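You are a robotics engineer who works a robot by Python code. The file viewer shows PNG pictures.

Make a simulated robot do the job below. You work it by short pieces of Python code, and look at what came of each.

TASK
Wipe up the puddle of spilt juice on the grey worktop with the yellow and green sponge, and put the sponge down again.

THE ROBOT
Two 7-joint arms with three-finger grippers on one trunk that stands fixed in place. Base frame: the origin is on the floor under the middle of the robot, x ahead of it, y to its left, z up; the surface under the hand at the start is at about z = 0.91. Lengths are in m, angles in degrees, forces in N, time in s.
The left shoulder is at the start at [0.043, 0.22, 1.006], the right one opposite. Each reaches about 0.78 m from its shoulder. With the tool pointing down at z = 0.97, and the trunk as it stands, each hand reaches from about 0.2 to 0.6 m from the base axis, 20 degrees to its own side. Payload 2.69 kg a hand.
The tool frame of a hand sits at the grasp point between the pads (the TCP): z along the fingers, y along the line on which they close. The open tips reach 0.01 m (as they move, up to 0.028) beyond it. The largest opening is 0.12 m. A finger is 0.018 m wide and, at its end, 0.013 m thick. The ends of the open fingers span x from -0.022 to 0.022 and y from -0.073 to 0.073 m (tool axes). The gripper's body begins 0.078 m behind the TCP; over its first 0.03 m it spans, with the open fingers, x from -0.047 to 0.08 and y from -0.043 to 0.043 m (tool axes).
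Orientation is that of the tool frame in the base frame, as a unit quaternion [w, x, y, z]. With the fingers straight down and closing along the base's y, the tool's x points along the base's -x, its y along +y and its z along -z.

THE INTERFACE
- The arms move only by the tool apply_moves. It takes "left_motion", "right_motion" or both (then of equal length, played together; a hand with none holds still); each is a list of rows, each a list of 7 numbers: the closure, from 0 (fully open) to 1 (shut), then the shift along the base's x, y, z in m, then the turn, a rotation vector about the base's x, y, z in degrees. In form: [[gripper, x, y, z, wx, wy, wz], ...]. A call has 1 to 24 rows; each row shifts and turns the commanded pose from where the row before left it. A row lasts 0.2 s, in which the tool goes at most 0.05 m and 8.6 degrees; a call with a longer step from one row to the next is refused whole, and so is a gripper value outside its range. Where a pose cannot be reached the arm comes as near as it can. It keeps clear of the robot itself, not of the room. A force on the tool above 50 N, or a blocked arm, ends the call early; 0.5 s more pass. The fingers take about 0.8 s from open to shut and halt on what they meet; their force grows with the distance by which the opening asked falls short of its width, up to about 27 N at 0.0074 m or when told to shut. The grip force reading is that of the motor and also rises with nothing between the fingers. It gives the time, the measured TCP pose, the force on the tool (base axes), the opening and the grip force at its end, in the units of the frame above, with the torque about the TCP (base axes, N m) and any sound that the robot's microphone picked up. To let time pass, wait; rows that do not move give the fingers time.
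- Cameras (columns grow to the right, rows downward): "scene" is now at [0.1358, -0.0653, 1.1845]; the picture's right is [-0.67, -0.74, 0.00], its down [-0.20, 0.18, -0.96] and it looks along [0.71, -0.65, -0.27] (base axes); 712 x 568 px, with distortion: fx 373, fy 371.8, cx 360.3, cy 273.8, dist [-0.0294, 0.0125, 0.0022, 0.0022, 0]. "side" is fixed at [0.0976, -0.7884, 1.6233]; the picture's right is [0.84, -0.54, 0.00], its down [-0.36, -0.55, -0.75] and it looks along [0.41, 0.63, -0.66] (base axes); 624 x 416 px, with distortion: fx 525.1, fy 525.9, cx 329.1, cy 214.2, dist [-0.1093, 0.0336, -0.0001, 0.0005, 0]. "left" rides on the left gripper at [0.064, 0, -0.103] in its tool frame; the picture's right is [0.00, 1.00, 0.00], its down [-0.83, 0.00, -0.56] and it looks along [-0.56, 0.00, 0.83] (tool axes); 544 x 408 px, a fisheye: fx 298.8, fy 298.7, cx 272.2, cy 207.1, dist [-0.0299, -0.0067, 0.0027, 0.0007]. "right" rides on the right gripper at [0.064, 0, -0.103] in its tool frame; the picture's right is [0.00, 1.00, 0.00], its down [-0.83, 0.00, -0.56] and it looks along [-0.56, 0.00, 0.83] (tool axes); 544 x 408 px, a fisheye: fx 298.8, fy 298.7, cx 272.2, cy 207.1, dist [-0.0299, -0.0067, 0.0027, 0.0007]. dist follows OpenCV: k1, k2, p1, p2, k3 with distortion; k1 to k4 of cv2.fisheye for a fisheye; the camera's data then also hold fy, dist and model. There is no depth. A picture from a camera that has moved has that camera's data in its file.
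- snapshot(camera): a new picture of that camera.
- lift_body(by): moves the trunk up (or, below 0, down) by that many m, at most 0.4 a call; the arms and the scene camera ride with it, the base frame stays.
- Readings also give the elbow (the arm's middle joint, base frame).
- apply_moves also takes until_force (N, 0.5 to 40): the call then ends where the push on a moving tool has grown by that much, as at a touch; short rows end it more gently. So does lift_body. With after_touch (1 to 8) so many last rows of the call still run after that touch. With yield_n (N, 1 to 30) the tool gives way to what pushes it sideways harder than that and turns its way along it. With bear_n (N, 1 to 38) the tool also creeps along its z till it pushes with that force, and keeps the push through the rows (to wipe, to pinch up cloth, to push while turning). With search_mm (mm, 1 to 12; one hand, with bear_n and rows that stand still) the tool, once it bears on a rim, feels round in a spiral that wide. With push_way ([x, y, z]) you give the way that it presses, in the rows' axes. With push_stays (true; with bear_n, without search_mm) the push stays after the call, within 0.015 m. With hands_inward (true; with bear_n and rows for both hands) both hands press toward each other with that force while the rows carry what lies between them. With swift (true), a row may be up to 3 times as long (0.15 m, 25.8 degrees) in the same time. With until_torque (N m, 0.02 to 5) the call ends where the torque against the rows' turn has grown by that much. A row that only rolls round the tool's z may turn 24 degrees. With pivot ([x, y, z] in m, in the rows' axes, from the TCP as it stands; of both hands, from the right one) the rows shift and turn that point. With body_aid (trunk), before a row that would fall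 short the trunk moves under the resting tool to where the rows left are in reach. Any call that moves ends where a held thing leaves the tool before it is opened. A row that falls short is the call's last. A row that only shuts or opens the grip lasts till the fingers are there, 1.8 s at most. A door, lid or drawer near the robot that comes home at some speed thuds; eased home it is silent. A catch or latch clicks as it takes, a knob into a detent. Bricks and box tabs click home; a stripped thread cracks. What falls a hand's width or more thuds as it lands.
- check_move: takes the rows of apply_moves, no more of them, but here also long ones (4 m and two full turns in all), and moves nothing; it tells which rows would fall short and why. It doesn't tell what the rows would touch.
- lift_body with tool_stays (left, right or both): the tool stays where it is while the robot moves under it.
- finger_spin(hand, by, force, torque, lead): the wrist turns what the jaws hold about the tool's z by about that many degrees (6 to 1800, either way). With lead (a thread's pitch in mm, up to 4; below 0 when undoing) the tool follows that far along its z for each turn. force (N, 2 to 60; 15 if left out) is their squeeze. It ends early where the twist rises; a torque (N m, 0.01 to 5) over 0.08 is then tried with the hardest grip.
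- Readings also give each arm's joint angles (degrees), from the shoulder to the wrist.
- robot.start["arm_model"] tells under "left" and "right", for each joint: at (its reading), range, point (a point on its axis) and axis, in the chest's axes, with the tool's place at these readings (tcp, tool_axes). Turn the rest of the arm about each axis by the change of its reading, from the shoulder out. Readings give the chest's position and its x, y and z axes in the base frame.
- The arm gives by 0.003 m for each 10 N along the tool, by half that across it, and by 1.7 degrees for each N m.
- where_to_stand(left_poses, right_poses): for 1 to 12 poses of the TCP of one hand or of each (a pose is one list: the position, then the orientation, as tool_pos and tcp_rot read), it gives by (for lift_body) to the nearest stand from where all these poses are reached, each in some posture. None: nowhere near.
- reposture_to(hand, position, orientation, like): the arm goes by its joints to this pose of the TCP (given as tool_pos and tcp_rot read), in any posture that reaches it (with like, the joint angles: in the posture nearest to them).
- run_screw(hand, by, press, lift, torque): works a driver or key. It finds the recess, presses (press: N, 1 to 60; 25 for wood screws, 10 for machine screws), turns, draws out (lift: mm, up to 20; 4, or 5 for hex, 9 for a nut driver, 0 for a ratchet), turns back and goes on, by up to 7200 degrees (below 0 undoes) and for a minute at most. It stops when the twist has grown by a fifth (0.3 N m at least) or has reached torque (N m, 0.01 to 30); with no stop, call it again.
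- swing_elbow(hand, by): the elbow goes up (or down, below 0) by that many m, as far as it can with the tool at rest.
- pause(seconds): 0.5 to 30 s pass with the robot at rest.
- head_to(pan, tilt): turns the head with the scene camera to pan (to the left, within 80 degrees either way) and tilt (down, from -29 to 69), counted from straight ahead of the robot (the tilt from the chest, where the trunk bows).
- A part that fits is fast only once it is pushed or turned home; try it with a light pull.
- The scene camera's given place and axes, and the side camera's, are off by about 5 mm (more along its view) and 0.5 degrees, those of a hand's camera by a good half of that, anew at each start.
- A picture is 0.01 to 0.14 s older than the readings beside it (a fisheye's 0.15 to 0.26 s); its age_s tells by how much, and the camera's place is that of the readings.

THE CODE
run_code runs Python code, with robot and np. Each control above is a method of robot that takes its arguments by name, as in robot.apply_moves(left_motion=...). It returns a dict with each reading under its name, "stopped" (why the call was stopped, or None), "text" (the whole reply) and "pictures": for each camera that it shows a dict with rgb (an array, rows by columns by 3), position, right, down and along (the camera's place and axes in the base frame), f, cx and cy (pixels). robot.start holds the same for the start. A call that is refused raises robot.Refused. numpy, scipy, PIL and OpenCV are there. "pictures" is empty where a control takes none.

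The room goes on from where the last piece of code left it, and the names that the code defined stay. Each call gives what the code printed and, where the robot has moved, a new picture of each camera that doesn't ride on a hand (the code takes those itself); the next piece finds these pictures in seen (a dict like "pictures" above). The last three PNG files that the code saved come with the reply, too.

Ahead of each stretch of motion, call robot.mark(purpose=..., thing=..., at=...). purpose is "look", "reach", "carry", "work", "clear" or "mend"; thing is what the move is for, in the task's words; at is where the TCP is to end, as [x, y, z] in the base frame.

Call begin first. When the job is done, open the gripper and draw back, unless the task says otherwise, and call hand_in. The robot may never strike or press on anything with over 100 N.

Request:
begin()

```text
The code runs in /workdir/runs/start0.
time: 0.0
left_tool_pos: [0.294, 0.2827, 1.0969]
left_tcp_rot: [0.001, 0.0, 1.0, -0.001]
left_wrist_force: [-0.1, -0.2, -0.6]
left_torque: [0.01, -0.01, -0.03]
left_finger_gap: 0.12
left_gripper_force: 0.0
left_joint angles: [4.1, 126.5, -118.0, 99.7, 135.5, 115.2, -133.8]
left_elbow: [0.1156, 0.44, 1.1869]
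right_tool_pos: [0.3207, -0.3407, 1.1536]
right_tcp_rot: [0.0, 0.0, 1.0, 0.0]
right_wrist_force: [-0.4, 0.5, 0.2]
right_torque: [-0.02, -0.03, 0.0]
right_finger_gap: 0.1201
right_gripper_force: 0.1
right_joint angles: [169.6, -21.4, -82.5, 75.9, 39.2, -114.7, -62.6]
right_elbow: [0.1985, -0.14, 1.2436]
trunk travel left (down, up): [-0.374, 0.064]
chest position: [0.0252, -0.0007, 1.0131]
chest axes: [[0.9255, -0.0002, -0.3786], [0.0002, 1.0, 0.0], [0.3786, -0.0001, 0.9255]]
head pan, tilt: [-42.4, 15.9]
at 0 s; pictures: scene, side
```

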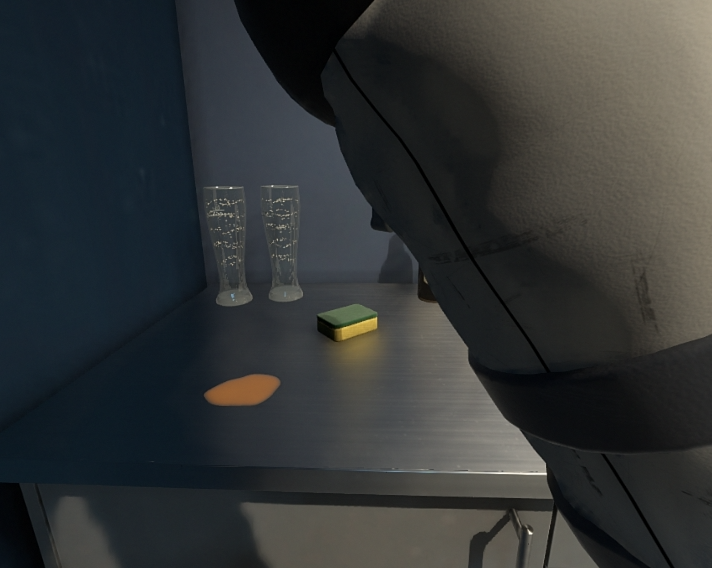

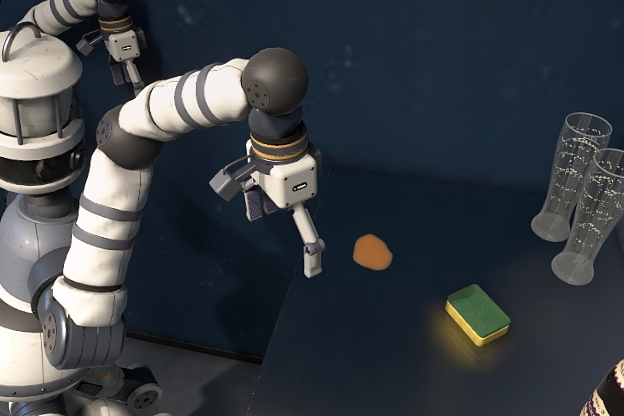

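```python
from PIL import Image
import cv2
s=robot.start
print(s.keys())
print(s['arm_model'])
for k,p in s['pictures'].items():
    print(k,{a:b for a,b in p.items() if a!='rgb'})
    Image.fromarray(p['rgb']).resize((p['rgb'].shape[1]*2,p['rgb'].shape[0]*2),Image.LANCZOS).save(k+'0.png')
r=robot.snapshot(camera='right')
print(r['text'])
p=r['pictures']['right'];print({a:b for a,b in p.items() if a!='rgb'})
Image.fromarray(p['rgb']).resize((1088,816),Image.LANCZOS).save('right0.png')
R0=p
```

```text
dict_keys(['stopped', 'text', 'time', 'left_tool_pos', 'left_tcp_rot', 'left_wrist_force', 'left_torque', 'left_finger_gap', 'left_gripper_force', 'left_joint angles', 'left_elbow', 'right_tool_pos', 'right_tcp_rot', 'right_wrist_force', 'right_torque', 'right_finger_gap', 'right_gripper_force', 'right_joint angles', 'right_elbow', 'trunk travel left (down, up)', 'chest position', 'chest axes', 'head pan, tilt', 'pictures', 'arm_model'])
{'left': {'at': [4.07, 126.45, -118.0, 99.73, 135.51, 115.16, -133.82], 'range': [[-66.0, 170.0], [-23.0, 147.0], [-147.0, 147.0], [2.0, 144.0], [-164.0, 164.0], [-115.0, 115.0], [-172.0, 172.0]], 'point': [[0.02, 0.1542, 0.0], [0.02, 0.2202, 0.0], [0.0163, 0.2905, 0.0518], [0.0196, 0.4396, 0.1936], [0.0564, 0.4033, 0.2679], [0.133, 0.284, 0.3832], [0.1539, 0.284, 0.3323]], 'axis': [[0.0, -1.0, 0.0], [0.9975, 0.0, 0.0709], [0.0421, -0.8043, -0.5927], [0.9075, 0.2789, -0.314], [-0.419, 0.653, -0.6309], [0.6678, 0.6924, 0.2732], [-0.3787, 0.0001, 0.9255]], 'slides': [False, False, False, False, False, False, False], 'tcp': [0.2165, 0.284, 0.1793], 'tool_axes': [[-0.9255, -0.0001, -0.3787], [0.0, 1.0, -0.0001], [0.3787, -0.0001, -0.9255]]}, 'right': {'at': [169.6, -21.36, -82.51, 75.93, 39.24, -114.65, -62.63], 'range': [[-66.0, 170.0], [-23.0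, 147.0], [-147.0, 147.0], [2.0, 144.0], [-164.0, 164.0], [-115.0, 115.0], [-172.0, 172.0]], 'point': [[0.02, -0.1542, 0.0], [0.02, -0.2202, 0.0], [0.0347, -0.1884, 0.08], [0.0745, -0.1403, 0.2761], [0.0974, -0.1934, 0.3458], [0.1392, -0.3409, 0.4453], [0.16, -0.3409, 0.3944]], 'axis': [[0.0, -1.0, 0.0], [0.9836, 0.0, -0.1806], [0.1682, 0.3642, 0.916], [0.9666, 0.1214, -0.2257], [0.2285, -0.8072, 0.5443], [-0.8221, -0.4595, -0.3363], [0.3787, -0.0001, -0.9255]], 'slides': [False, False, False, False, False, False, False], 'tcp': [0.2226, -0.341, 0.2413], 'tool_axes': [[-0.9255, 0.0003, -0.3787], [0.0003, 1.0, 0.0], [0.3787, -0.0001, -0.9255]]}}
scene {'position': array([ 0.1358, -0.0653,  1.1845]), 'right': array([-0.6742, -0.7386,  0.    ]), 'down': array([-0.202 ,  0.1844, -0.9619]), 'along': array([ 0.7104, -0.6485, -0.2736]), 'f': 373.0, 'cx': 360.3, 'cy': 273.8, 'fy': 371.8, 'dist': array([-0.0294,  0.0125,  0.0022,  0.0022,  0.    ]), 'model': 'radial', 'age_s': 0.098}
right {'position': array([ 0.2585, -0.3434,  1.2565]), 'right': array([-3.5e-03,  1.0e+00, -1.0e-04]), 'down': array([0.8314, 0.003 , 0.5557]), 'along': array([ 0.5557,  0.0018, -0.8314]), 'f': 298.8, 'cx': 272.2, 'cy': 207.1, 'fy': 298.7, 'dist': array([-0.0299, -0.0067,  0.0027,  0.0007]), 'model': 'fisheye', 'age_s': 0.223}
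left {'position': array([0.2267, 0.2847, 1.2017]), 'right': array([0.0061, 1.    , 0.0022]), 'down': array([ 0.8319, -0.0064,  0.555 ]), 'along': array([ 0.555 , -0.0015, -0.8319]), 'f': 298.8, 'cx': 272.2, 'cy': 207.1, 'fy': 298.7, 'dist': array([-0.0299, -0.0067,  0.0027,  0.0007]), 'model': 'fisheye', 'age_s': 0.159}
side {'position': array([ 0.0976, -0.7884,  1.6233]), 'right': array([ 0.8391, -0.544 ,  0.    ]), 'down': array([-0.3582, -0.5524, -0.7527]), 'along': array([ 0.4095,  0.6315, -0.6584]), 'f': 525.1, 'cx': 329.1, 'cy': 214.2, 'fy': 525.9, 'dist': array([-1.093e-01,  3.360e-02, -1.000e-04,  5.000e-04,  0.000e+00]), 'model': 'radial', 'age_s': 0.106}
taken
{'position': array([ 0.2585, -0.3434,  1.2565]), 'right': array([-3.5e-03,  1.0e+00, -1.0e-04]), 'down': array([0.8314, 0.003 , 0.5557]), 'along': array([ 0.5557,  0.0018, -0.8314]), 'f': 298.8, 'cx': 272.2, 'cy': 207.1, 'fy': 298.7, 'dist': array([-0.0299, -0.0067,  0.0027,  0.0007]), 'model': 'fisheye', 'age_s': 0.223}
at 0 s; pictures: left0.png, side0.png, right0.png
```

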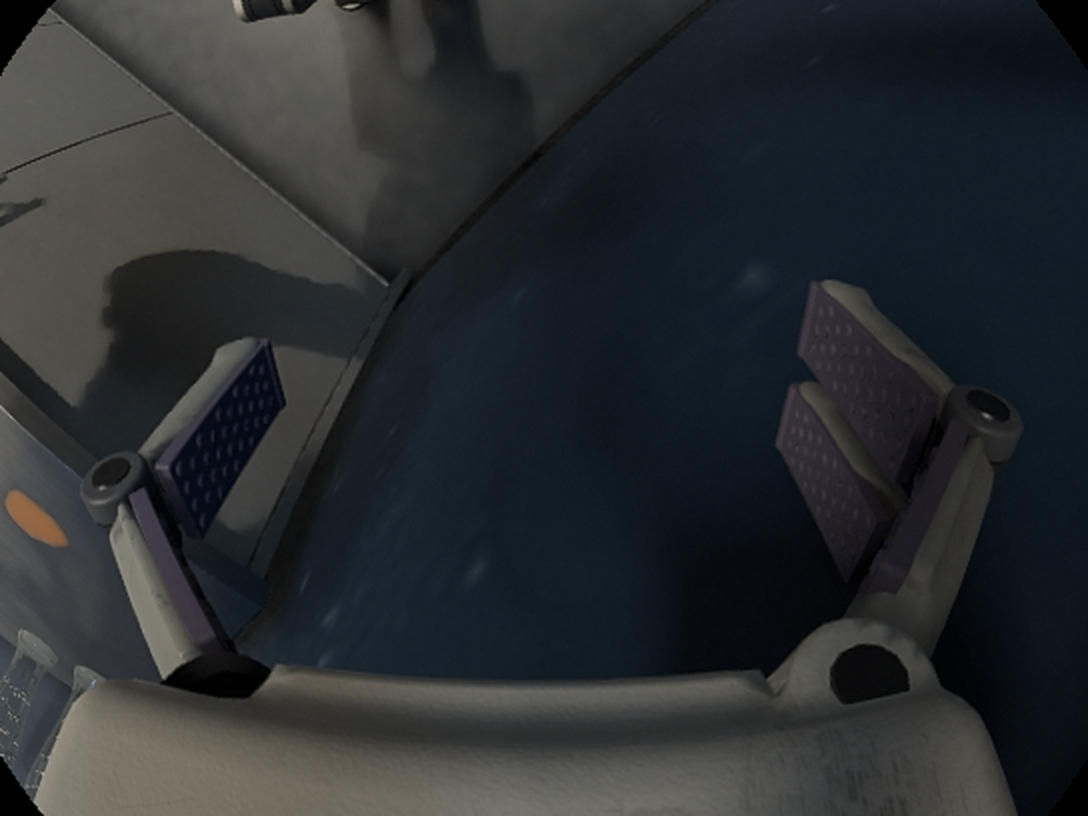

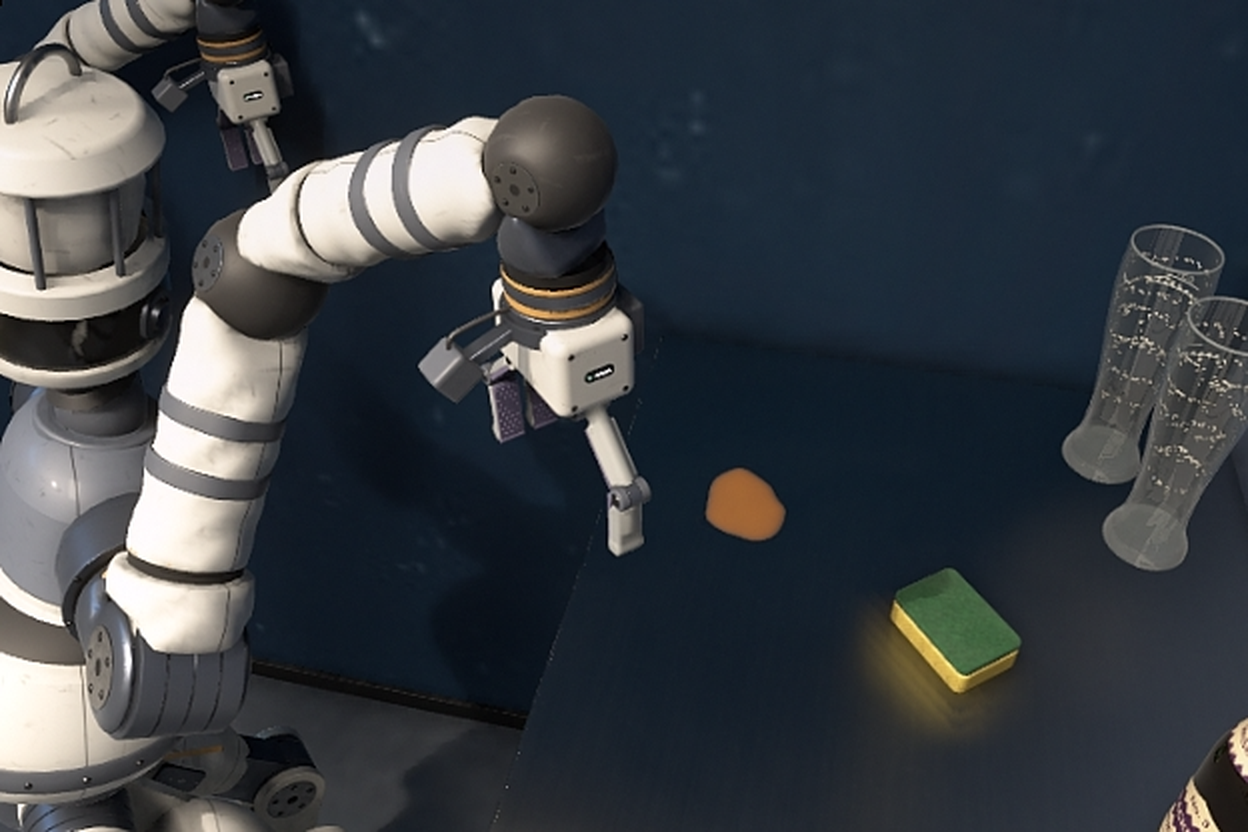

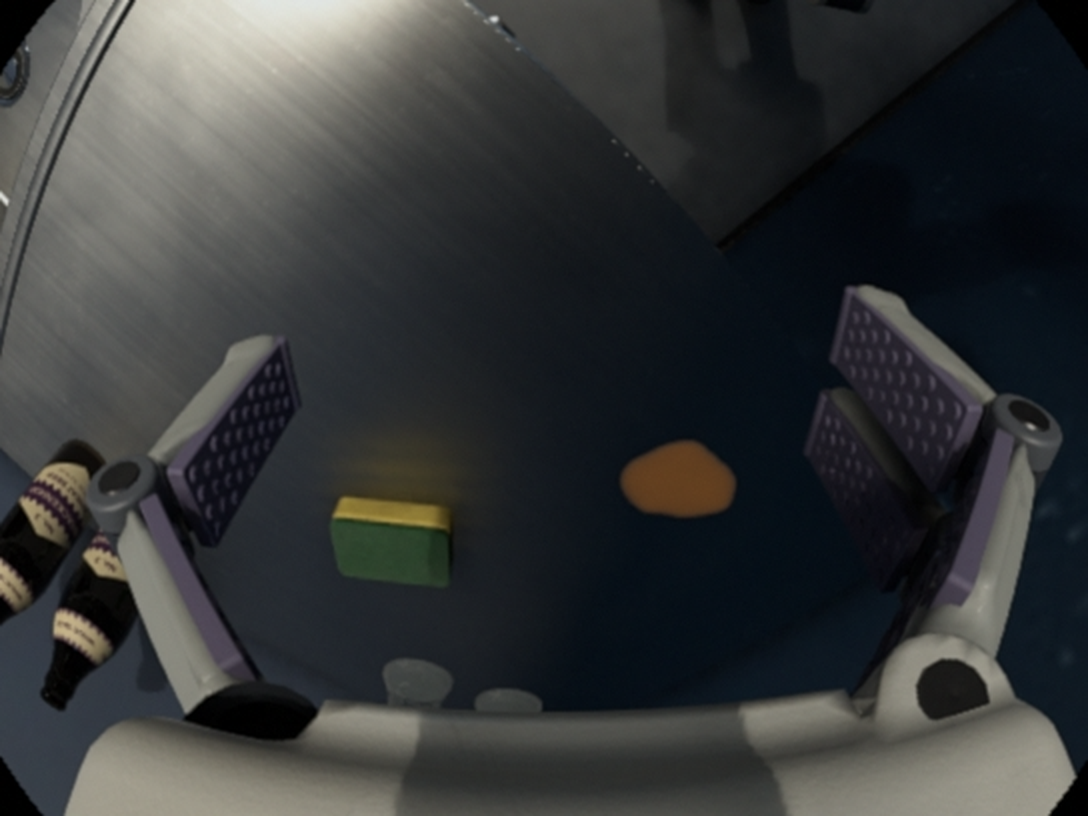

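```python
def ray(p,u,v):
    K=np.array([[p['f'],0,p['cx']],[0,p['fy'],p['cy']],[0,0,1.]])
    pt=np.array([[[u,v]]],float)
    if p['model']=='fisheye': n=cv2.fisheye.undistortPoints(pt,K,np.array(p['dist'],float))[0,0]
    else: n=cv2.undistortPoints(pt,K,np.array(p['dist'],float))[0,0]
    d=n[0]*np.array(p['right'])+n[1]*np.array(p['down'])+np.array(p['along'])
    return np.array(p['position']),d/np.linalg.norm(d)
def onz(p,u,v,z):
    o,d=ray(p,u,v); return o+d*(z-o[2])/d[2]
def proj(p,X):
    X=np.atleast_2d(np.array(X,float))-p['position']
    C=np.stack([X@p['right'],X@p['down'],X@p['along']],1)
    K=np.array([[p['f'],0,p['cx']],[0,p['fy'],p['cy']],[0,0,1.]])
    if p['model']=='fisheye': return cv2.fisheye.projectPoints(C[None],np.zeros(3),np.zeros(3),K,np.array(p['dist'],float))[0].reshape(-1,2)
    return cv2.projectPoints(C,np.zeros(3),np.zeros(3),K,np.array(p['dist'],float))[0].reshape(-1,2)
def tri(*obs):
    A=np.zeros((3,3));b=np.zeros(3);rs=[]
    for p,u,v in obs:
        o,d=ray(p,u,v);M=np.eye(3)-np.outer(d,d);A+=M;b+=M@o;rs.append((o,M))
    X=np.linalg.solve(A,b)
    return X,[round(float(np.linalg.norm(M@(X-o))),4) for o,M in rs]
def crop(p,box,k,name,gain=1):
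    a=np.clip(p['rgb'].astype(float)*gain,0,255).astype(np.uint8)
    Image.fromarray(a).crop(box).resize(((box[2]-box[0])*k,(box[3]-box[1])*k),Image.BICUBIC).save(name)
P=s['pictures']
crop(P['scene'],(300,285,400,360),10,'a.png',1.3)
crop(P['side'],(430,270,530,360),10,'b.png',1.3)
crop(P['right'],(150,230,250,310),10,'c.png',1.8)
```

```text
at 0 s; pictures: a.png, b.png, c.png
```

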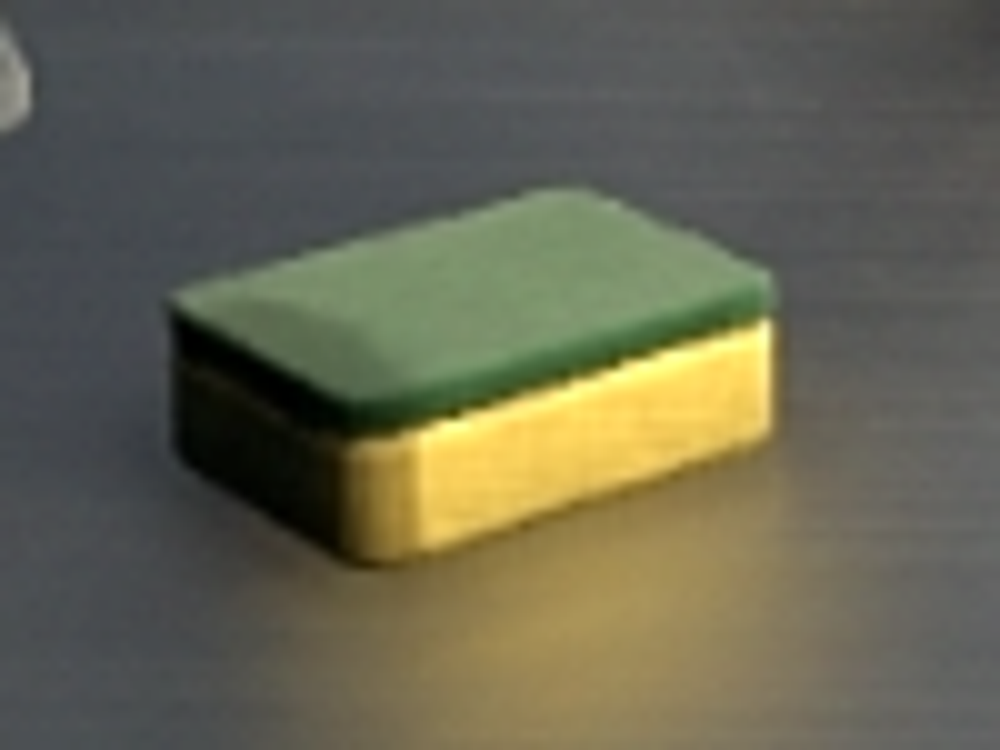

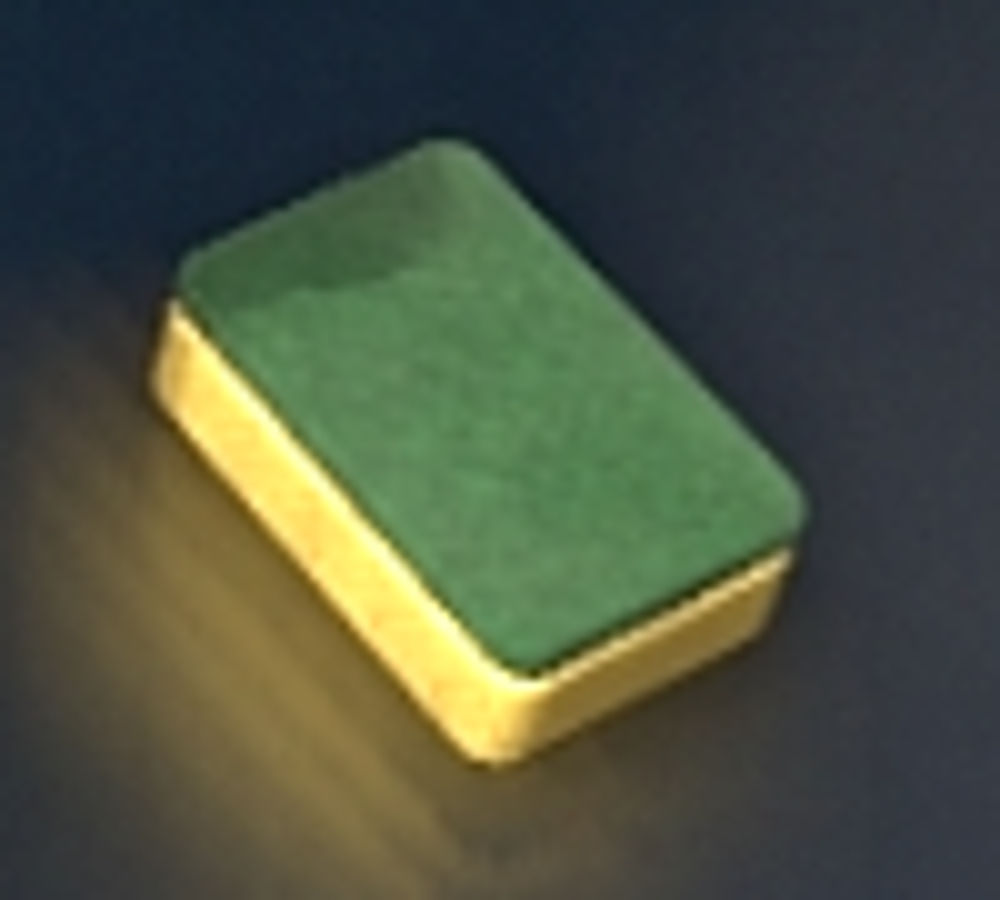

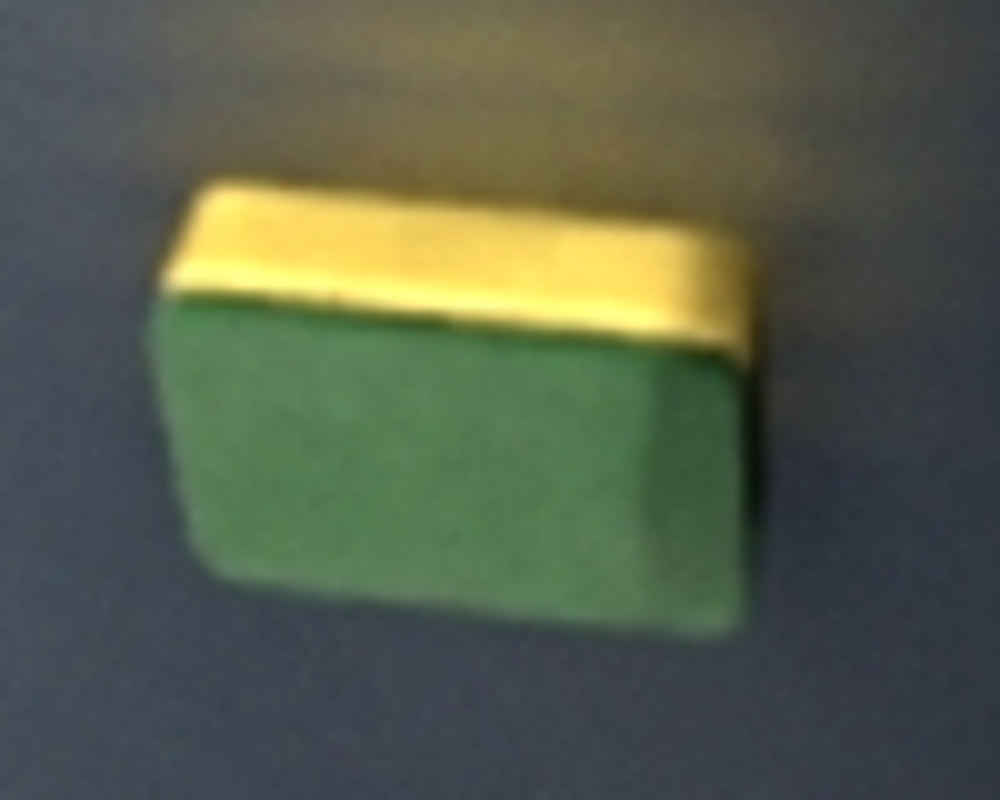

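```python
def c(k,x,y):
    o={'scene':(300,285),'side':(430,270),'right':(150,230)}[k]
    return (P[k],o[0]+x/10-.5,o[1]+y/10-.5)
obs={'A':[(360,410),(165,272),(745,378)],'B':[(150,300),(452,125),(740,645)],'C':[(570,178),(825,505),(200,578)],'D':[(795,275),(525,665),(145,320)]}
Cs={}
for n,o in obs.items():
    X,e=tri(*[c(k,*xy) for k,xy in zip(['scene','side','right'],o)]);Cs[n]=X;print(n,X.round(4),e)
print('centre',np.mean(list(Cs.values()),0))
for a,b in ['AB','BC','CD','DA']:
    d=Cs[b]-Cs[a];print(a,b,np.linalg.norm(d),np.degrees(np.arctan2(d[1],d[0])))
def pud(p):
    a=p['rgb'].astype(float);h=cv2.cvtColor(p['rgb'],cv2.COLOR_RGB2HSV)
    m=((h[...,0]>=5)&(h[...,0]<=17)&(h[...,1]>100)&(h[...,2]>70)).astype(np.uint8)
    cs,_=cv2.findContours(m,cv2.RETR_EXTERNAL,cv2.CHAIN_APPROX_NONE)
    return max(cs,key=cv2.contourArea)[:,0]
cen=[]
for k in ['scene','side','right','left']:
    ct=pud(P[k]);M=cv2.moments(ct);cen.append((P[k],M['m10']/M['m00'],M['m01']/M['m00']));print(k,cen[-1][1:])
print(tri(*cen[:3]),tri(*cen))
for k in ['scene','side','right','left']:
    W=np.array([onz(P[k],u,v,0.91) for u,v in pud(P[k])]);print(k,W.min(0).round(3),W.max(0).round(3),W.mean(0).round(3))
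# bottom corners
print(tri(c('scene',365,578),c('side',142,385),c('right',755,235)))
print(tri(c('scene',790,430),c('side',490,785),c('right',200,178)))
# top down map
def topmap(p,z=0.91,x0=0.1,x1=0.9,y0=-0.9,y1=0.2,res=0.001):
    xs=np.arange(x1,x0,-res);ys=np.arange(y1,y0,-res)
    X,Y=np.meshgrid(xs,ys,indexing='ij')
    W=np.stack([X.ravel(),Y.ravel(),np.full(X.size,z)],1)
    uv=proj(p,W);uv[(W-p['position'])@p['along']<0.05]=-10
    uv=uv.reshape(X.shape+(2,)).astype(np.float32)
    return cv2.remap(p['rgb'],uv[...,0],uv[...,1],cv2.INTER_LINEAR)
for k in ['scene','side','right']:
    m=np.clip((topmap(P[k])/255.)**0.6*255,0,255).astype(np.uint8).copy()
    for i in range(0,1100,100): cv2.line(m,(i,0),(i,800),(255,255,255),1);cv2.putText(m,'%.1f'%(0.2-i/1000),(i+2,12),0,0.4,(255,255,0))
    for i in range(0,800,100): cv2.line(m,(0,i),(1100,i),(255,255,255),1);cv2.putText(m,'%.1f'%(0.9-i/1000),(2,i+24 if i==0 else i+12),0,0.4,(0,255,255))
    Image.fromarray(m).save('m_'+k+'.png')
```

```text
A [ 0.5783 -0.415   0.9373] [0.0009, 0.0027, 0.0032]
B [ 0.6421 -0.4201  0.9377] [0.0027, 0.0025, 0.0046]
C [ 0.6345 -0.514   0.9379] [0.0026, 0.0021, 0.0034]
D [ 0.5704 -0.5089  0.9385] [0.0018, 0.0024, 0.0032]
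centre [ 0.60633757 -0.46447524  0.93784181]
A B 0.06398064404229316 -4.556445014664828
B C 0.09419209989460472 -94.64294912901768
C D 0.06426890715486076 175.45426508303967
D A 0.09421210151396846 85.18273668264503
scene (243.13556672250138, 390.44466778336124)
side (371.76445904032107, 252.4940704251049)
right (339.0336154207804, 240.00376116596144)
left (16.765853658536585, 259.30352303523034)
(array([ 0.55274283, -0.23811087,  0.90574917]), [0.0007, 0.0007, 0.0013]) (array([ 0.55114649, -0.23853368,  0.90630575]), [0.0009, 0.0004, 0.0021, 0.0025])
scene [ 0.51  -0.281  0.91 ] [ 0.579 -0.194  0.91 ] [ 0.547 -0.235  0.91 ]
side [ 0.511 -0.285  0.91 ] [ 0.583 -0.196  0.91 ] [ 0.549 -0.241  0.91 ]
right [ 0.514 -0.282  0.91 ] [ 0.586 -0.194  0.91 ] [ 0.553 -0.239  0.91 ]
left [ 0.509 -0.272  0.91 ] [ 0.575 -0.193  0.91 ] [ 0.545 -0.231  0.91 ]
(array([ 0.57822117, -0.41605632,  0.90670023]), [0.0013, 0.0021, 0.0025])
(array([ 0.57057935, -0.50907195,  0.90665287]), [0.0019, 0.0025, 0.0016])
at 0 s; pictures: m_scene.png, m_side.png, m_right.png
```

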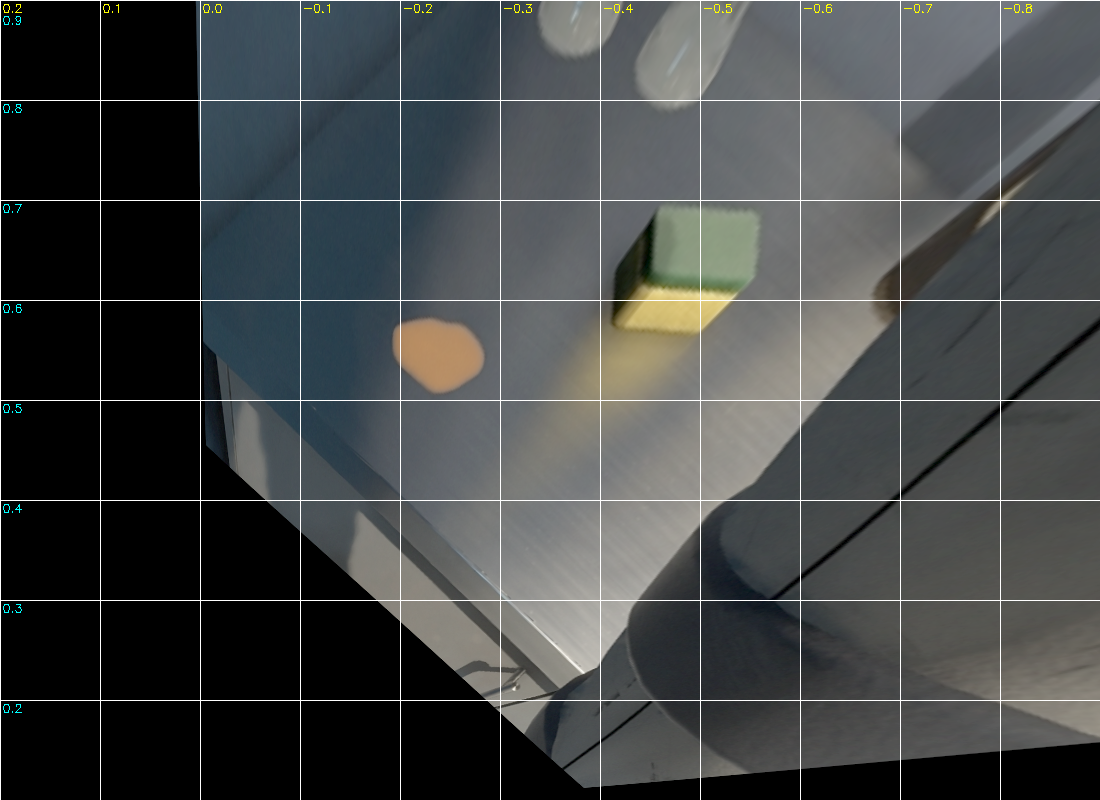

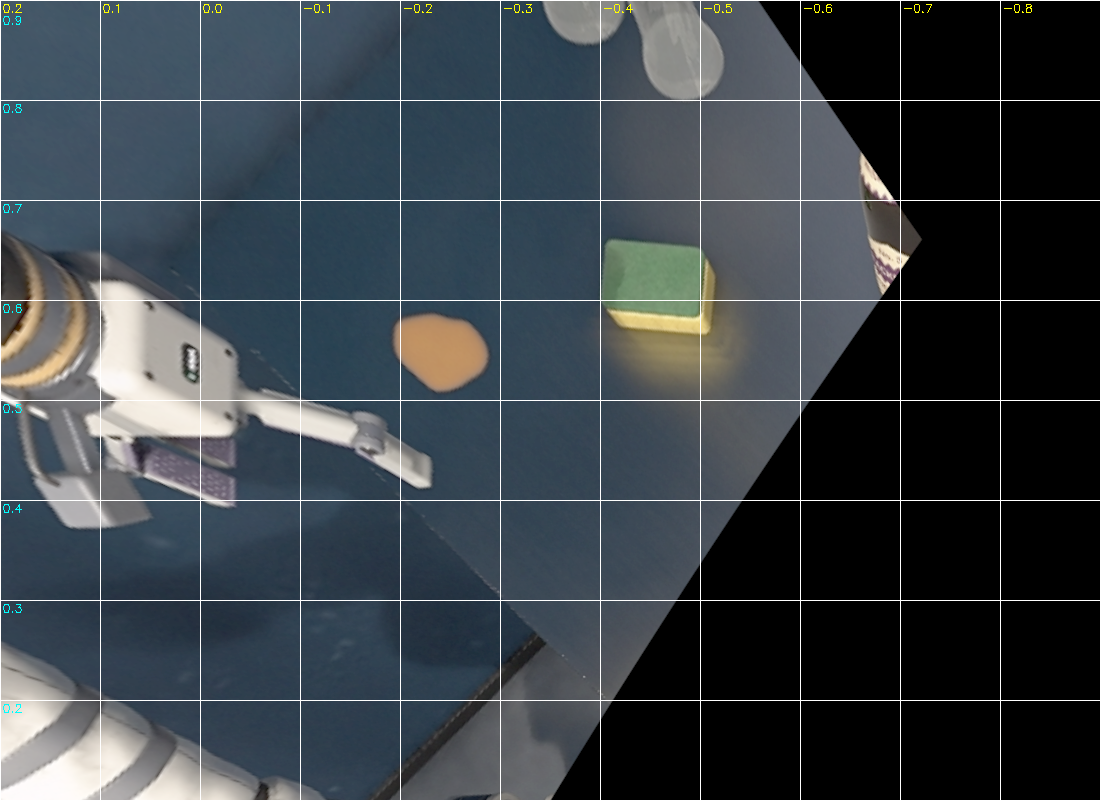

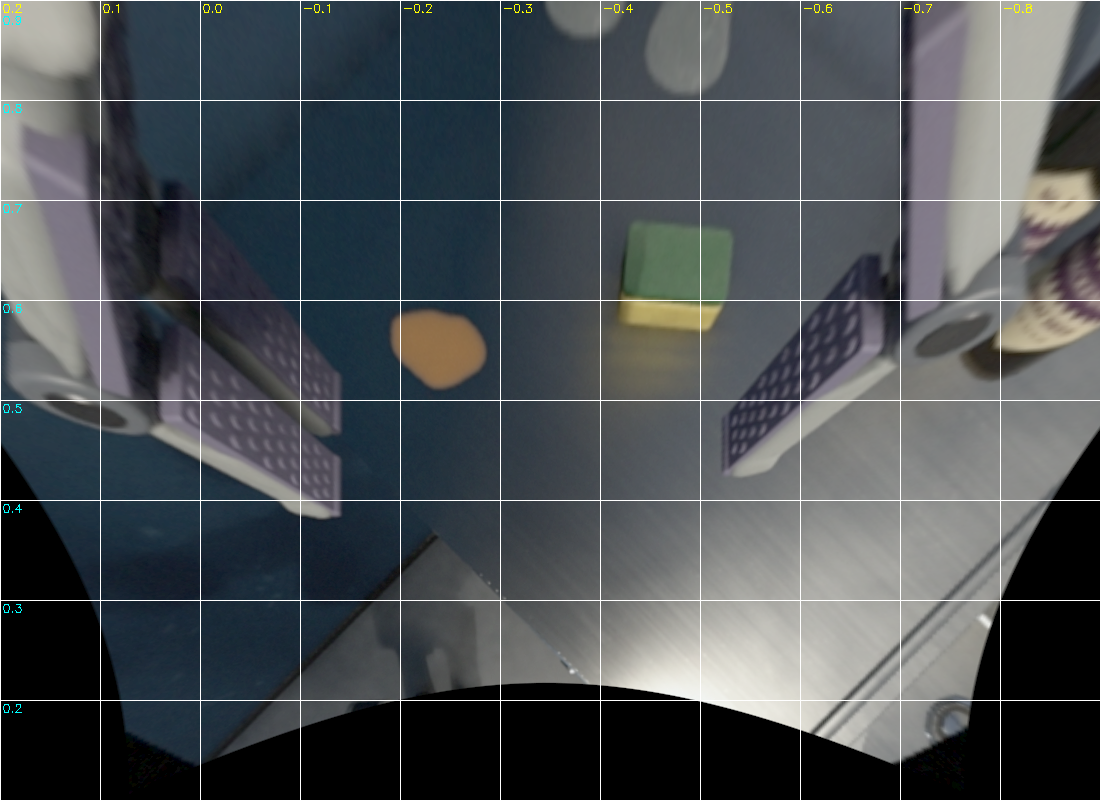

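```python
from scipy.spatial.transform import Rotation as Rot
Rdown=Rot.from_quat([0,1,0,0])
def q(R): x,y,z,w=R.as_quat();return [float(w),float(x),float(y),float(z)]
def fromq(a): return Rot.from_quat([a[1],a[2],a[3],a[0]])
def yaw(a): return Rot.from_euler('z',a,degrees=True)*Rdown
SP=np.array([0.606,-0.4645,0.935]);PU=np.array([0.553,-0.238,0.935])
for a in [-4.6,85.4,-94.6,175.4]:
    for nm,ps in [('sponge',[SP]),('puddle',[PU]),('all',[SP,SP+[0,0,.06],PU,PU+[.04,.07,0],PU+[-.04,.07,0],PU+[.04,-.07,0],PU+[0,0,.06]])]:
        try:
            r=robot.where_to_stand(right_poses=[list(map(float,p))+q(yaw(a)) for p in ps]);print(a,nm,r['text'])
        except Exception as e: print(a,nm,e)
cur=np.array(s['right_tool_pos'])
for a in [-4.6,85.4,-94.6]:
    d=SP+[0,0,.06]-cur
    print(a,robot.check_move(right_motion=[[0,*map(float,d),0,0,a],[0,0,0,-.06,0,0,0]])['text'])
```

```text
-4.6 sponge by: None
-4.6 puddle by: 0.0
-4.6 all by: None
85.4 sponge by: None
85.4 puddle by: 0.0
85.4 all by: None
-94.6 sponge by: None
-94.6 puddle by: 0.0
-94.6 all by: None
175.4 sponge by: None
175.4 puddle by: 0.0
175.4 all by: None
-4.6 right hand would fall short: row 1, 2 (row 1: joint 6 at its end (1 is at the shoulder); short by 0.134 m and 1.0 degrees; no clear posture reaches the last pose from here; with body_aid the robot looks for a place from which the rows are in reach)
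85.4 right hand would fall short: row 1, 2 (row 1: joint 6 at its end (1 is at the shoulder); short by 0.133 m and 33.0 degrees; no clear posture reaches the last pose from here; with body_aid the robot looks for a place from which the rows are in reach)
-94.6 right hand would fall short: row 1, 2 (row 1: joint 6 at its end (1 is at the shoulder); short by 0.133 m and 35.0 degrees; no clear posture reaches the last pose from here; with body_aid the robot looks for a place from which the rows are in reach)
at 0 s; pictures: scene, side
```

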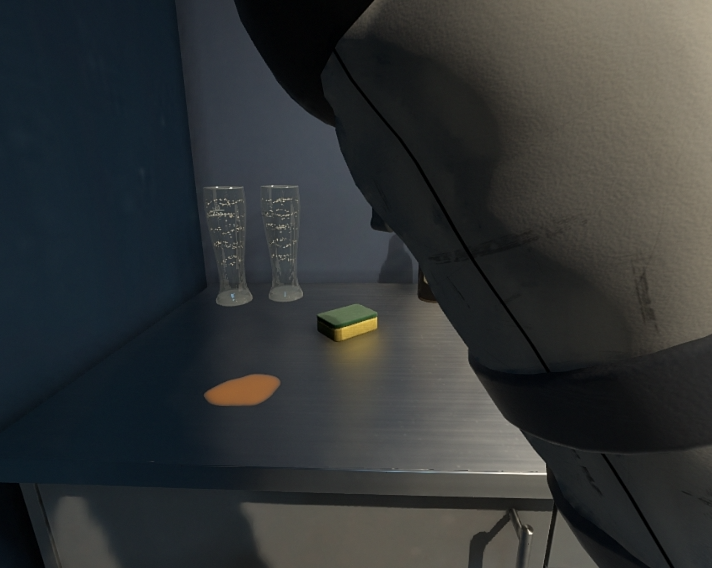

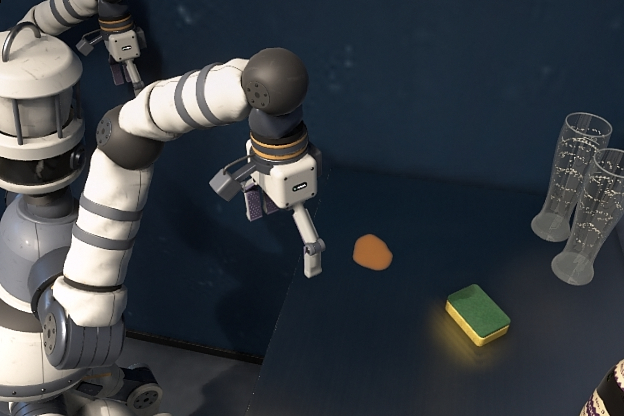

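```python
def ori(a,t): return Rot.from_euler('z',a,degrees=True)*Rot.from_euler('y',-t,degrees=True)*Rdown
print(ori(-4.6,30).as_matrix().round(3))
Rc=fromq(s['right_tcp_rot'])
for t in [15,20,25,30,35,40]:
    R=ori(-4.6,t)
    ps=[SP,SP+[0,0,.05]]
    print(t,robot.where_to_stand(right_poses=[list(map(float,p))+q(R) for p in ps])['text'])
    d=SP+[-.02,0,.06]-cur;w=(R*Rc.inv()).as_rotvec(degrees=True)
    rows=[[0,*map(float,d),*map(float,w)],[0,0.02,0,-.06,0,0,0],[0,-.01,0,.04,0,0,0],[0,-.045,.15,0,0,0,0],[0,0,0,-.04,0,0,0],[0,0,.15,0,0,0,0],[0,-.06,0,0,0,0,0],[0,0,-.15,0,0,0,0]]
    print(t,robot.check_move(right_motion=rows)['text'])
```

```text
[[-0.863  0.08   0.498]
 [ 0.069  0.997 -0.04 ]
 [-0.5    0.    -0.866]]
15 by: None
15 right hand would fall short: row 1, 2, 3 (row 1: the arm is stretched; short by 0.032 m and 1.0 degrees; another posture of the arm reaches the last pose; with body_aid the robot looks for a place from which the rows are in reach)
20 by: None
20 right hand would fall short: row 6 (row 6: the arm would meet the robot's body; short by 0.146 m and 0.0 degrees; another posture of the arm reaches the last pose; with body_aid the robot looks for a place from which the rows are in reach)
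25 by: None
25 right hand would fall short: row 4, 6, 7, 8 (row 4: the arm would meet the robot's body; short by 0.016 m and 0.0 degrees; another posture of the arm reaches the last pose; with body_aid the robot looks for a place from which the rows are in reach)
30 by: None
30 right hand would fall short: row 4, 6, 7, 8 (row 4: the arm would meet the robot's body; short by 0.027 m and 0.0 degrees; another posture of the arm reaches the last pose; with body_aid the robot looks for a place from which the rows are in reach)
35 by: 0.0
35 right hand would fall short: row 4, 6, 7, 8 (row 4: the arm would meet the robot's body; short by 0.039 m and 0.0 degrees; another posture of the arm reaches the last pose; with body_aid the robot looks for a place from which the rows are in reach)
40 by: 0.0
40 right hand would fall short: row 6, 7, 8 (row 6: joint 1, 2 at its end (1 is at the shoulder); short by 0.101 m and 0.0 degrees; another posture of the arm reaches the last pose; with body_aid the robot looks for a place from which the rows are in reach)
at 0 s; pictures: scene, side
```

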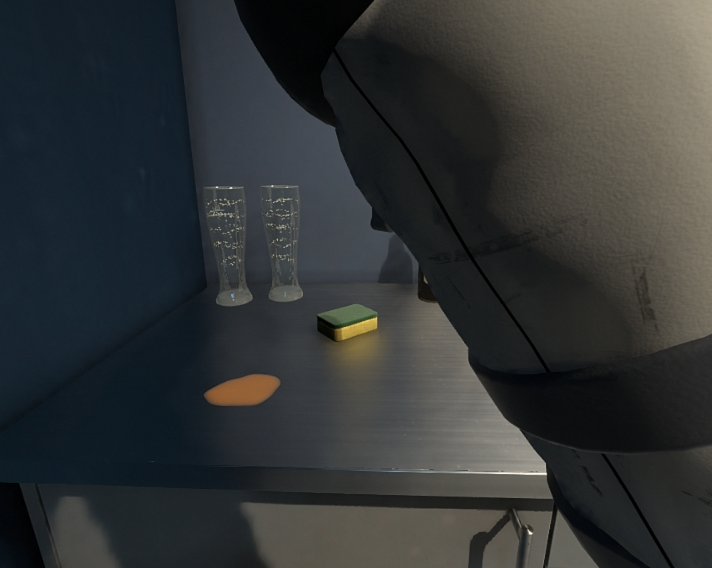

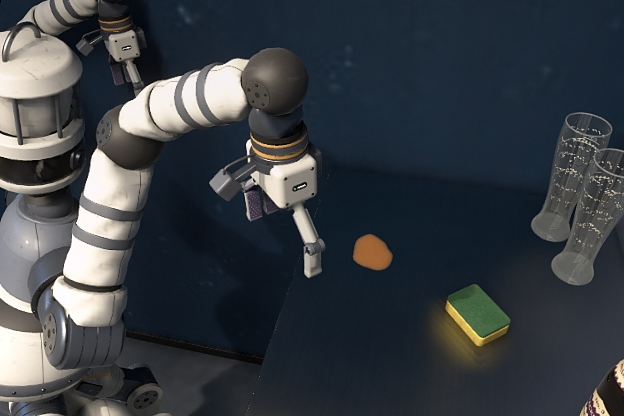

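```python
from scipy.optimize import least_squares
AM=s['arm_model']['right'];CH=np.array(s['chest position']);CA=np.array(s['chest axes']).T
at=np.array(AM['at']);rng=np.array(AM['range']);pts=np.array(AM['point']);axs=np.array(AM['axis']);axs/=np.linalg.norm(axs,axis=1)[:,None]
TA=np.array(AM['tool_axes'])
def fk(j,TAx=None):
    R=np.eye(3);t=np.zeros(3);ps=[]
    for i in range(7):
        ps.append(R@pts[i]+t)
        Ri=Rot.from_rotvec(axs[i]*np.radians(j[i]-at[i])).as_matrix()
        t=R@(pts[i]-Ri@pts[i])+t;R=R@Ri
    return CH+CA@(R@np.array(AM['tcp'])+t),CA@R@TA.T,np.array([CH+CA@p for p in ps])
p_,R_,ps_=fk(at);print(p_,R_.round(3),ps_.round(3))
def ik(p,R,j0,w=1e-5):
    def f(j):
        a,b,_=fk(j);return np.r_[(a-p),0.2*(Rot.from_matrix(b)*R.inv()).as_rotvec(),w*(j-j0)]
    r=least_squares(f,np.clip(j0,rng[:,0]+.1,rng[:,1]-.1),bounds=(rng[:,0],rng[:,1]))
    return r.x,np.linalg.norm(r.fun[:6])
rs=np.random.default_rng(0)
for nm,p in [('sponge',SP),('puddle',PU)]:
    sols=[]
    for i in range(60):
        j,e=ik(p,ori(-4.6,30),rs.uniform(rng[:,0],rng[:,1]))
        if e<1e-3: sols.append((np.minimum(j-rng[:,0],rng[:,1]-j).min(),j))
    sols.sort(key=lambda x:np.abs(x[1]-at).sum())
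    print(nm)
    for m,j in sols[:25]: print(round(m),j.round(0),fk(j)[2][3].round(3))
```

```text
[ 0.32250428 -0.34176865  1.15214679] [[-1.     0.     0.   ]
 [ 0.001  1.    -0.   ]
 [-0.    -0.    -1.   ]] [[ 0.044 -0.155  1.006]
 [ 0.044 -0.221  1.006]
 [ 0.088 -0.189  1.074]
 [ 0.199 -0.141  1.24 ]
 [ 0.246 -0.194  1.296]
 [ 0.323 -0.342  1.373]
 [ 0.323 -0.342  1.318]]
sponge
28 [142.   5. -59.  55.  70. -63. -50.] [ 0.302 -0.268  1.135]
26 [144.   6. -54.  55.  64. -61. -49.] [ 0.297 -0.274  1.143]
21 [149.  11. -41.  55.  47. -54. -44.] [ 0.283 -0.293  1.158]
15 [155.  20. -19.  55.  17. -48. -31.] [ 0.26  -0.331  1.169]
14 [156.  26.  -9.  55.   0. -47. -23.] [ 0.251 -0.351  1.167]
13 [157.  33.   6.  55. -20. -48. -13.] [ 0.24  -0.376  1.158]
0 [ 103.   14. -147.   55.  161. -102.  -32.] [ 0.323 -0.306  0.983]
15 [155.  39.  20.  55. -39. -52.  -5.] [ 0.233 -0.397  1.142]
16 [154.  40.  22.  55. -41. -53.  -4.] [ 0.232 -0.399  1.141]
17 [153.  42.  29.  55. -48. -55.  -1.] [ 0.23  -0.407  1.132]
21 [149.  46.  40.  55. -58. -58.   2.] [ 0.229 -0.417  1.119]
26 [144.  49.  54.  55. -70. -63.   4.] [ 0.229 -0.426  1.101]
32 [138.  51.  67.  55. -79. -68.   6.] [ 0.23  -0.432  1.084]
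38 [132.  53.  81.  54. -87. -72.   6.] [ 0.233 -0.435  1.067]
41 [128.  53.  88.  55. -92. -74.   6.] [ 0.235 -0.436  1.059]
38 [124.  53.  97.  55. -97. -77.   6.] [ 0.238 -0.435  1.048]
28 [ 113.   51.  119.   55. -110.  -84.    5.] [ 0.247 -0.43   1.023]
25 [137.   2. -69.  55. -99.  69. 128.] [ 0.311 -0.259  1.118]
14 [ 107.   48.  133.   55. -120.  -89.    2.] [ 0.256 -0.423  1.007]
25 [ 117.    2. -111.   55.  -59.   90.  132.] [ 0.332 -0.259  1.04 ]
8 [ 105.   46.  139.   55. -124.  -91.    1.] [ 0.26  -0.418  1.001]
26 [ 144.    6.  -54.   55. -116.   61.  131.] [ 0.297 -0.274  1.142]
12 [-54. 127. -87.  55. -94. -76.   6.] [ 0.237 -0.436  1.053]
14 [-52. 127. -92.  55. -92. -74.   6.] [ 0.235 -0.436  1.059]
23 [ 147.    9.  -46.   55. -126.   57.  134.] [ 0.288 -0.285  1.153]
puddle
0 [169. -23. -26.  96.  56. -39. -38.] [ 0.215 -0.119  1.22 ]
0 [169. -23. -26.  96.  56. -39. -38.] [ 0.215 -0.119  1.22 ]
0 [169. -23. -26.  96.  56. -39. -38.] [ 0.215 -0.119  1.22 ]
0 [170. -21. -24.  96.  52. -37. -35.] [ 0.213 -0.128  1.225]
0 [170.  24.  24.  96. -59. -41.  46.] [ 0.21  -0.328  1.221]
0 [170.  24.  24.  96. -59. -41.  46.] [ 0.21  -0.328  1.221]
5 [165.  31.  34.  96. -71. -49.  52.] [ 0.217 -0.358  1.197]
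3 [ 167.   29.   31.   96.  113.   46. -130.] [ 0.215 -0.349  1.205]
3 [ 167.   29.   31.   96.  112.   46. -130.] [ 0.215 -0.35   1.205]
8 [ 162.   35.   40.   96.  104.   54. -127.] [ 0.221 -0.372  1.183]
12 [ 158.   38.   47.   96.   99.   59. -125.] [ 0.226 -0.385  1.166]
21 [149.  43.  62.  96. -89. -68.  55.] [ 0.236 -0.402  1.132]
21 [ 149.   43.   62.   96.   91.   68. -124.] [ 0.236 -0.402  1.131]
21 [ 149.   43.   62.   96.   91.   68. -124.] [ 0.236 -0.403  1.13 ]
24 [146.  44.  66.  96. -91. -70.  55.] [ 0.239 -0.406  1.122]
31 [ 139.   46.   76.   96.   84.   76. -125.] [ 0.245 -0.411  1.099]
30 [ 127.   47.   93.   96. -103.  -85.   54.] [ 0.256 -0.414  1.063]
30 [ 126.   47.   94.   96. -103.  -85.   54.] [ 0.257 -0.414  1.061]
0 [ 169.  -23.  -26.   96. -124.   39.  142.] [ 0.215 -0.119  1.22 ]
0 [ 169.  -23.  -26.   96. -124.   39.  142.] [ 0.215 -0.119  1.22 ]
0 [ 169.  -23.  -26.   96. -124.   39.  142.] [ 0.215 -0.119  1.22 ]
0 [ 169.  -23.  -26.   96. -124.   39.  142.] [ 0.215 -0.119  1.22 ]
0 [ 169.  -23.  -26.   96. -124.   39.  142.] [ 0.215 -0.119  1.22 ]
0 [ 169.  -23.  -26.   96. -124.   39.  142.] [ 0.215 -0.119  1.22 ]
30 [ 127.   47.   93.   96.   77.   85. -126.] [ 0.256 -0.414  1.063]
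at 0 s; pictures: none, as the robot has not moved
```

```python
np.set_printoptions(suppress=True,linewidth=150)
TILT=28;RG=ori(-4.6,TILT);zg=RG.as_matrix()[:,2]
PRE=np.array([0.603,-0.4643,0.938])-0.08*zg;print(PRE)
for j0 in ([140,50,65,60,-78,-68,10],[150,45,40,60,-58,-58,2]):
    j,e=ik(PRE,RG,np.array(j0,float));print(j.round(1),e)
    for u in np.linspace(0,1,11):
        a,b,ps=fk(at+(j-at)*u);L=PRE-cur;dv=a-cur;dv=dv-L*np.clip(dv@L/(L@L),0,1)
        print(round(u,1),a.round(3),b[:,2].round(2),'elbow',ps[3].round(2),'dev',round(np.linalg.norm(dv),3))
```

```text
[ 0.56556325 -0.46128791  1.00863581]
[149.9  52.6  65.7  57.6 -78.2 -79.4   6.9] 4.7510050894422733e-07
0.0 [ 0.323 -0.342  1.152] [ 0. -0. -1.] elbow [ 0.2  -0.14  1.24] dev 0.0
0.1 [ 0.329 -0.366  1.096] [-0.24  0.05 -0.97] elbow [ 0.22 -0.18  1.24] dev 0.046
0.2 [ 0.336 -0.382  1.046] [-0.42  0.05 -0.91] elbow [ 0.23 -0.21  1.23] dev 0.086
0.3 [ 0.347 -0.393  1.002] [-0.53  0.01 -0.85] elbow [ 0.24 -0.24  1.22] dev 0.117
0.4 [ 0.366 -0.397  0.963] [-0.56 -0.05 -0.83] elbow [ 0.25 -0.27  1.21] dev 0.141
0.5 [ 0.393 -0.396  0.933] [-0.51 -0.11 -0.86] elbow [ 0.25 -0.3   1.19] dev 0.154
0.6 [ 0.428 -0.391  0.914] [-0.39 -0.13 -0.91] elbow [ 0.25 -0.33  1.18] dev 0.156
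0.7 [ 0.468 -0.388  0.911] [-0.21 -0.11 -0.97] elbow [ 0.25 -0.36  1.16] dev 0.144
0.8 [ 0.509 -0.394  0.927] [ 0.   -0.07 -1.  ] elbow [ 0.24 -0.39  1.15] dev 0.115
0.9 [ 0.544 -0.416  0.961] [ 0.24 -0.04 -0.97] elbow [ 0.23 -0.41  1.13] dev 0.068
1.0 [ 0.566 -0.461  1.009] [ 0.47 -0.04 -0.88] elbow [ 0.21 -0.44  1.12] dev 0.0
[161.6  46.7  38.3  57.6 -59.  -69.8   3. ] 3.762282297780578e-07
0.0 [ 0.323 -0.342  1.152] [ 0. -0. -1.] elbow [ 0.2  -0.14  1.24] dev 0.0
0.1 [ 0.329 -0.371  1.109] [-0.17  0.03 -0.98] elbow [ 0.21 -0.17  1.24] dev 0.038
0.2 [ 0.337 -0.394  1.068] [-0.3   0.02 -0.95] elbow [ 0.22 -0.21  1.24] dev 0.071
0.3 [ 0.349 -0.412  1.03 ] [-0.38 -0.   -0.92] elbow [ 0.23 -0.24  1.23] dev 0.097
0.4 [ 0.368 -0.423  0.997] [-0.4  -0.04 -0.91] elbow [ 0.23 -0.27  1.23] dev 0.115
0.5 [ 0.393 -0.429  0.969] [-0.36 -0.08 -0.93] elbow [ 0.23 -0.3   1.22] dev 0.124
0.6 [ 0.425 -0.431  0.949] [-0.27 -0.11 -0.96] elbow [ 0.23 -0.32  1.21] dev 0.123
0.7 [ 0.462 -0.43   0.941] [-0.13 -0.11 -0.99] elbow [ 0.23 -0.35  1.19] dev 0.111
0.8 [ 0.501 -0.432  0.948] [ 0.06 -0.08 -0.99] elbow [ 0.22 -0.37  1.18] dev 0.087
0.9 [ 0.537 -0.44   0.971] [ 0.26 -0.06 -0.96] elbow [ 0.21 -0.4   1.17] dev 0.05
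1.0 [ 0.566 -0.461  1.009] [ 0.47 -0.04 -0.88] elbow [ 0.2  -0.42  1.15] dev 0.0
at 0 s; pictures: none, as the robot has not moved
```

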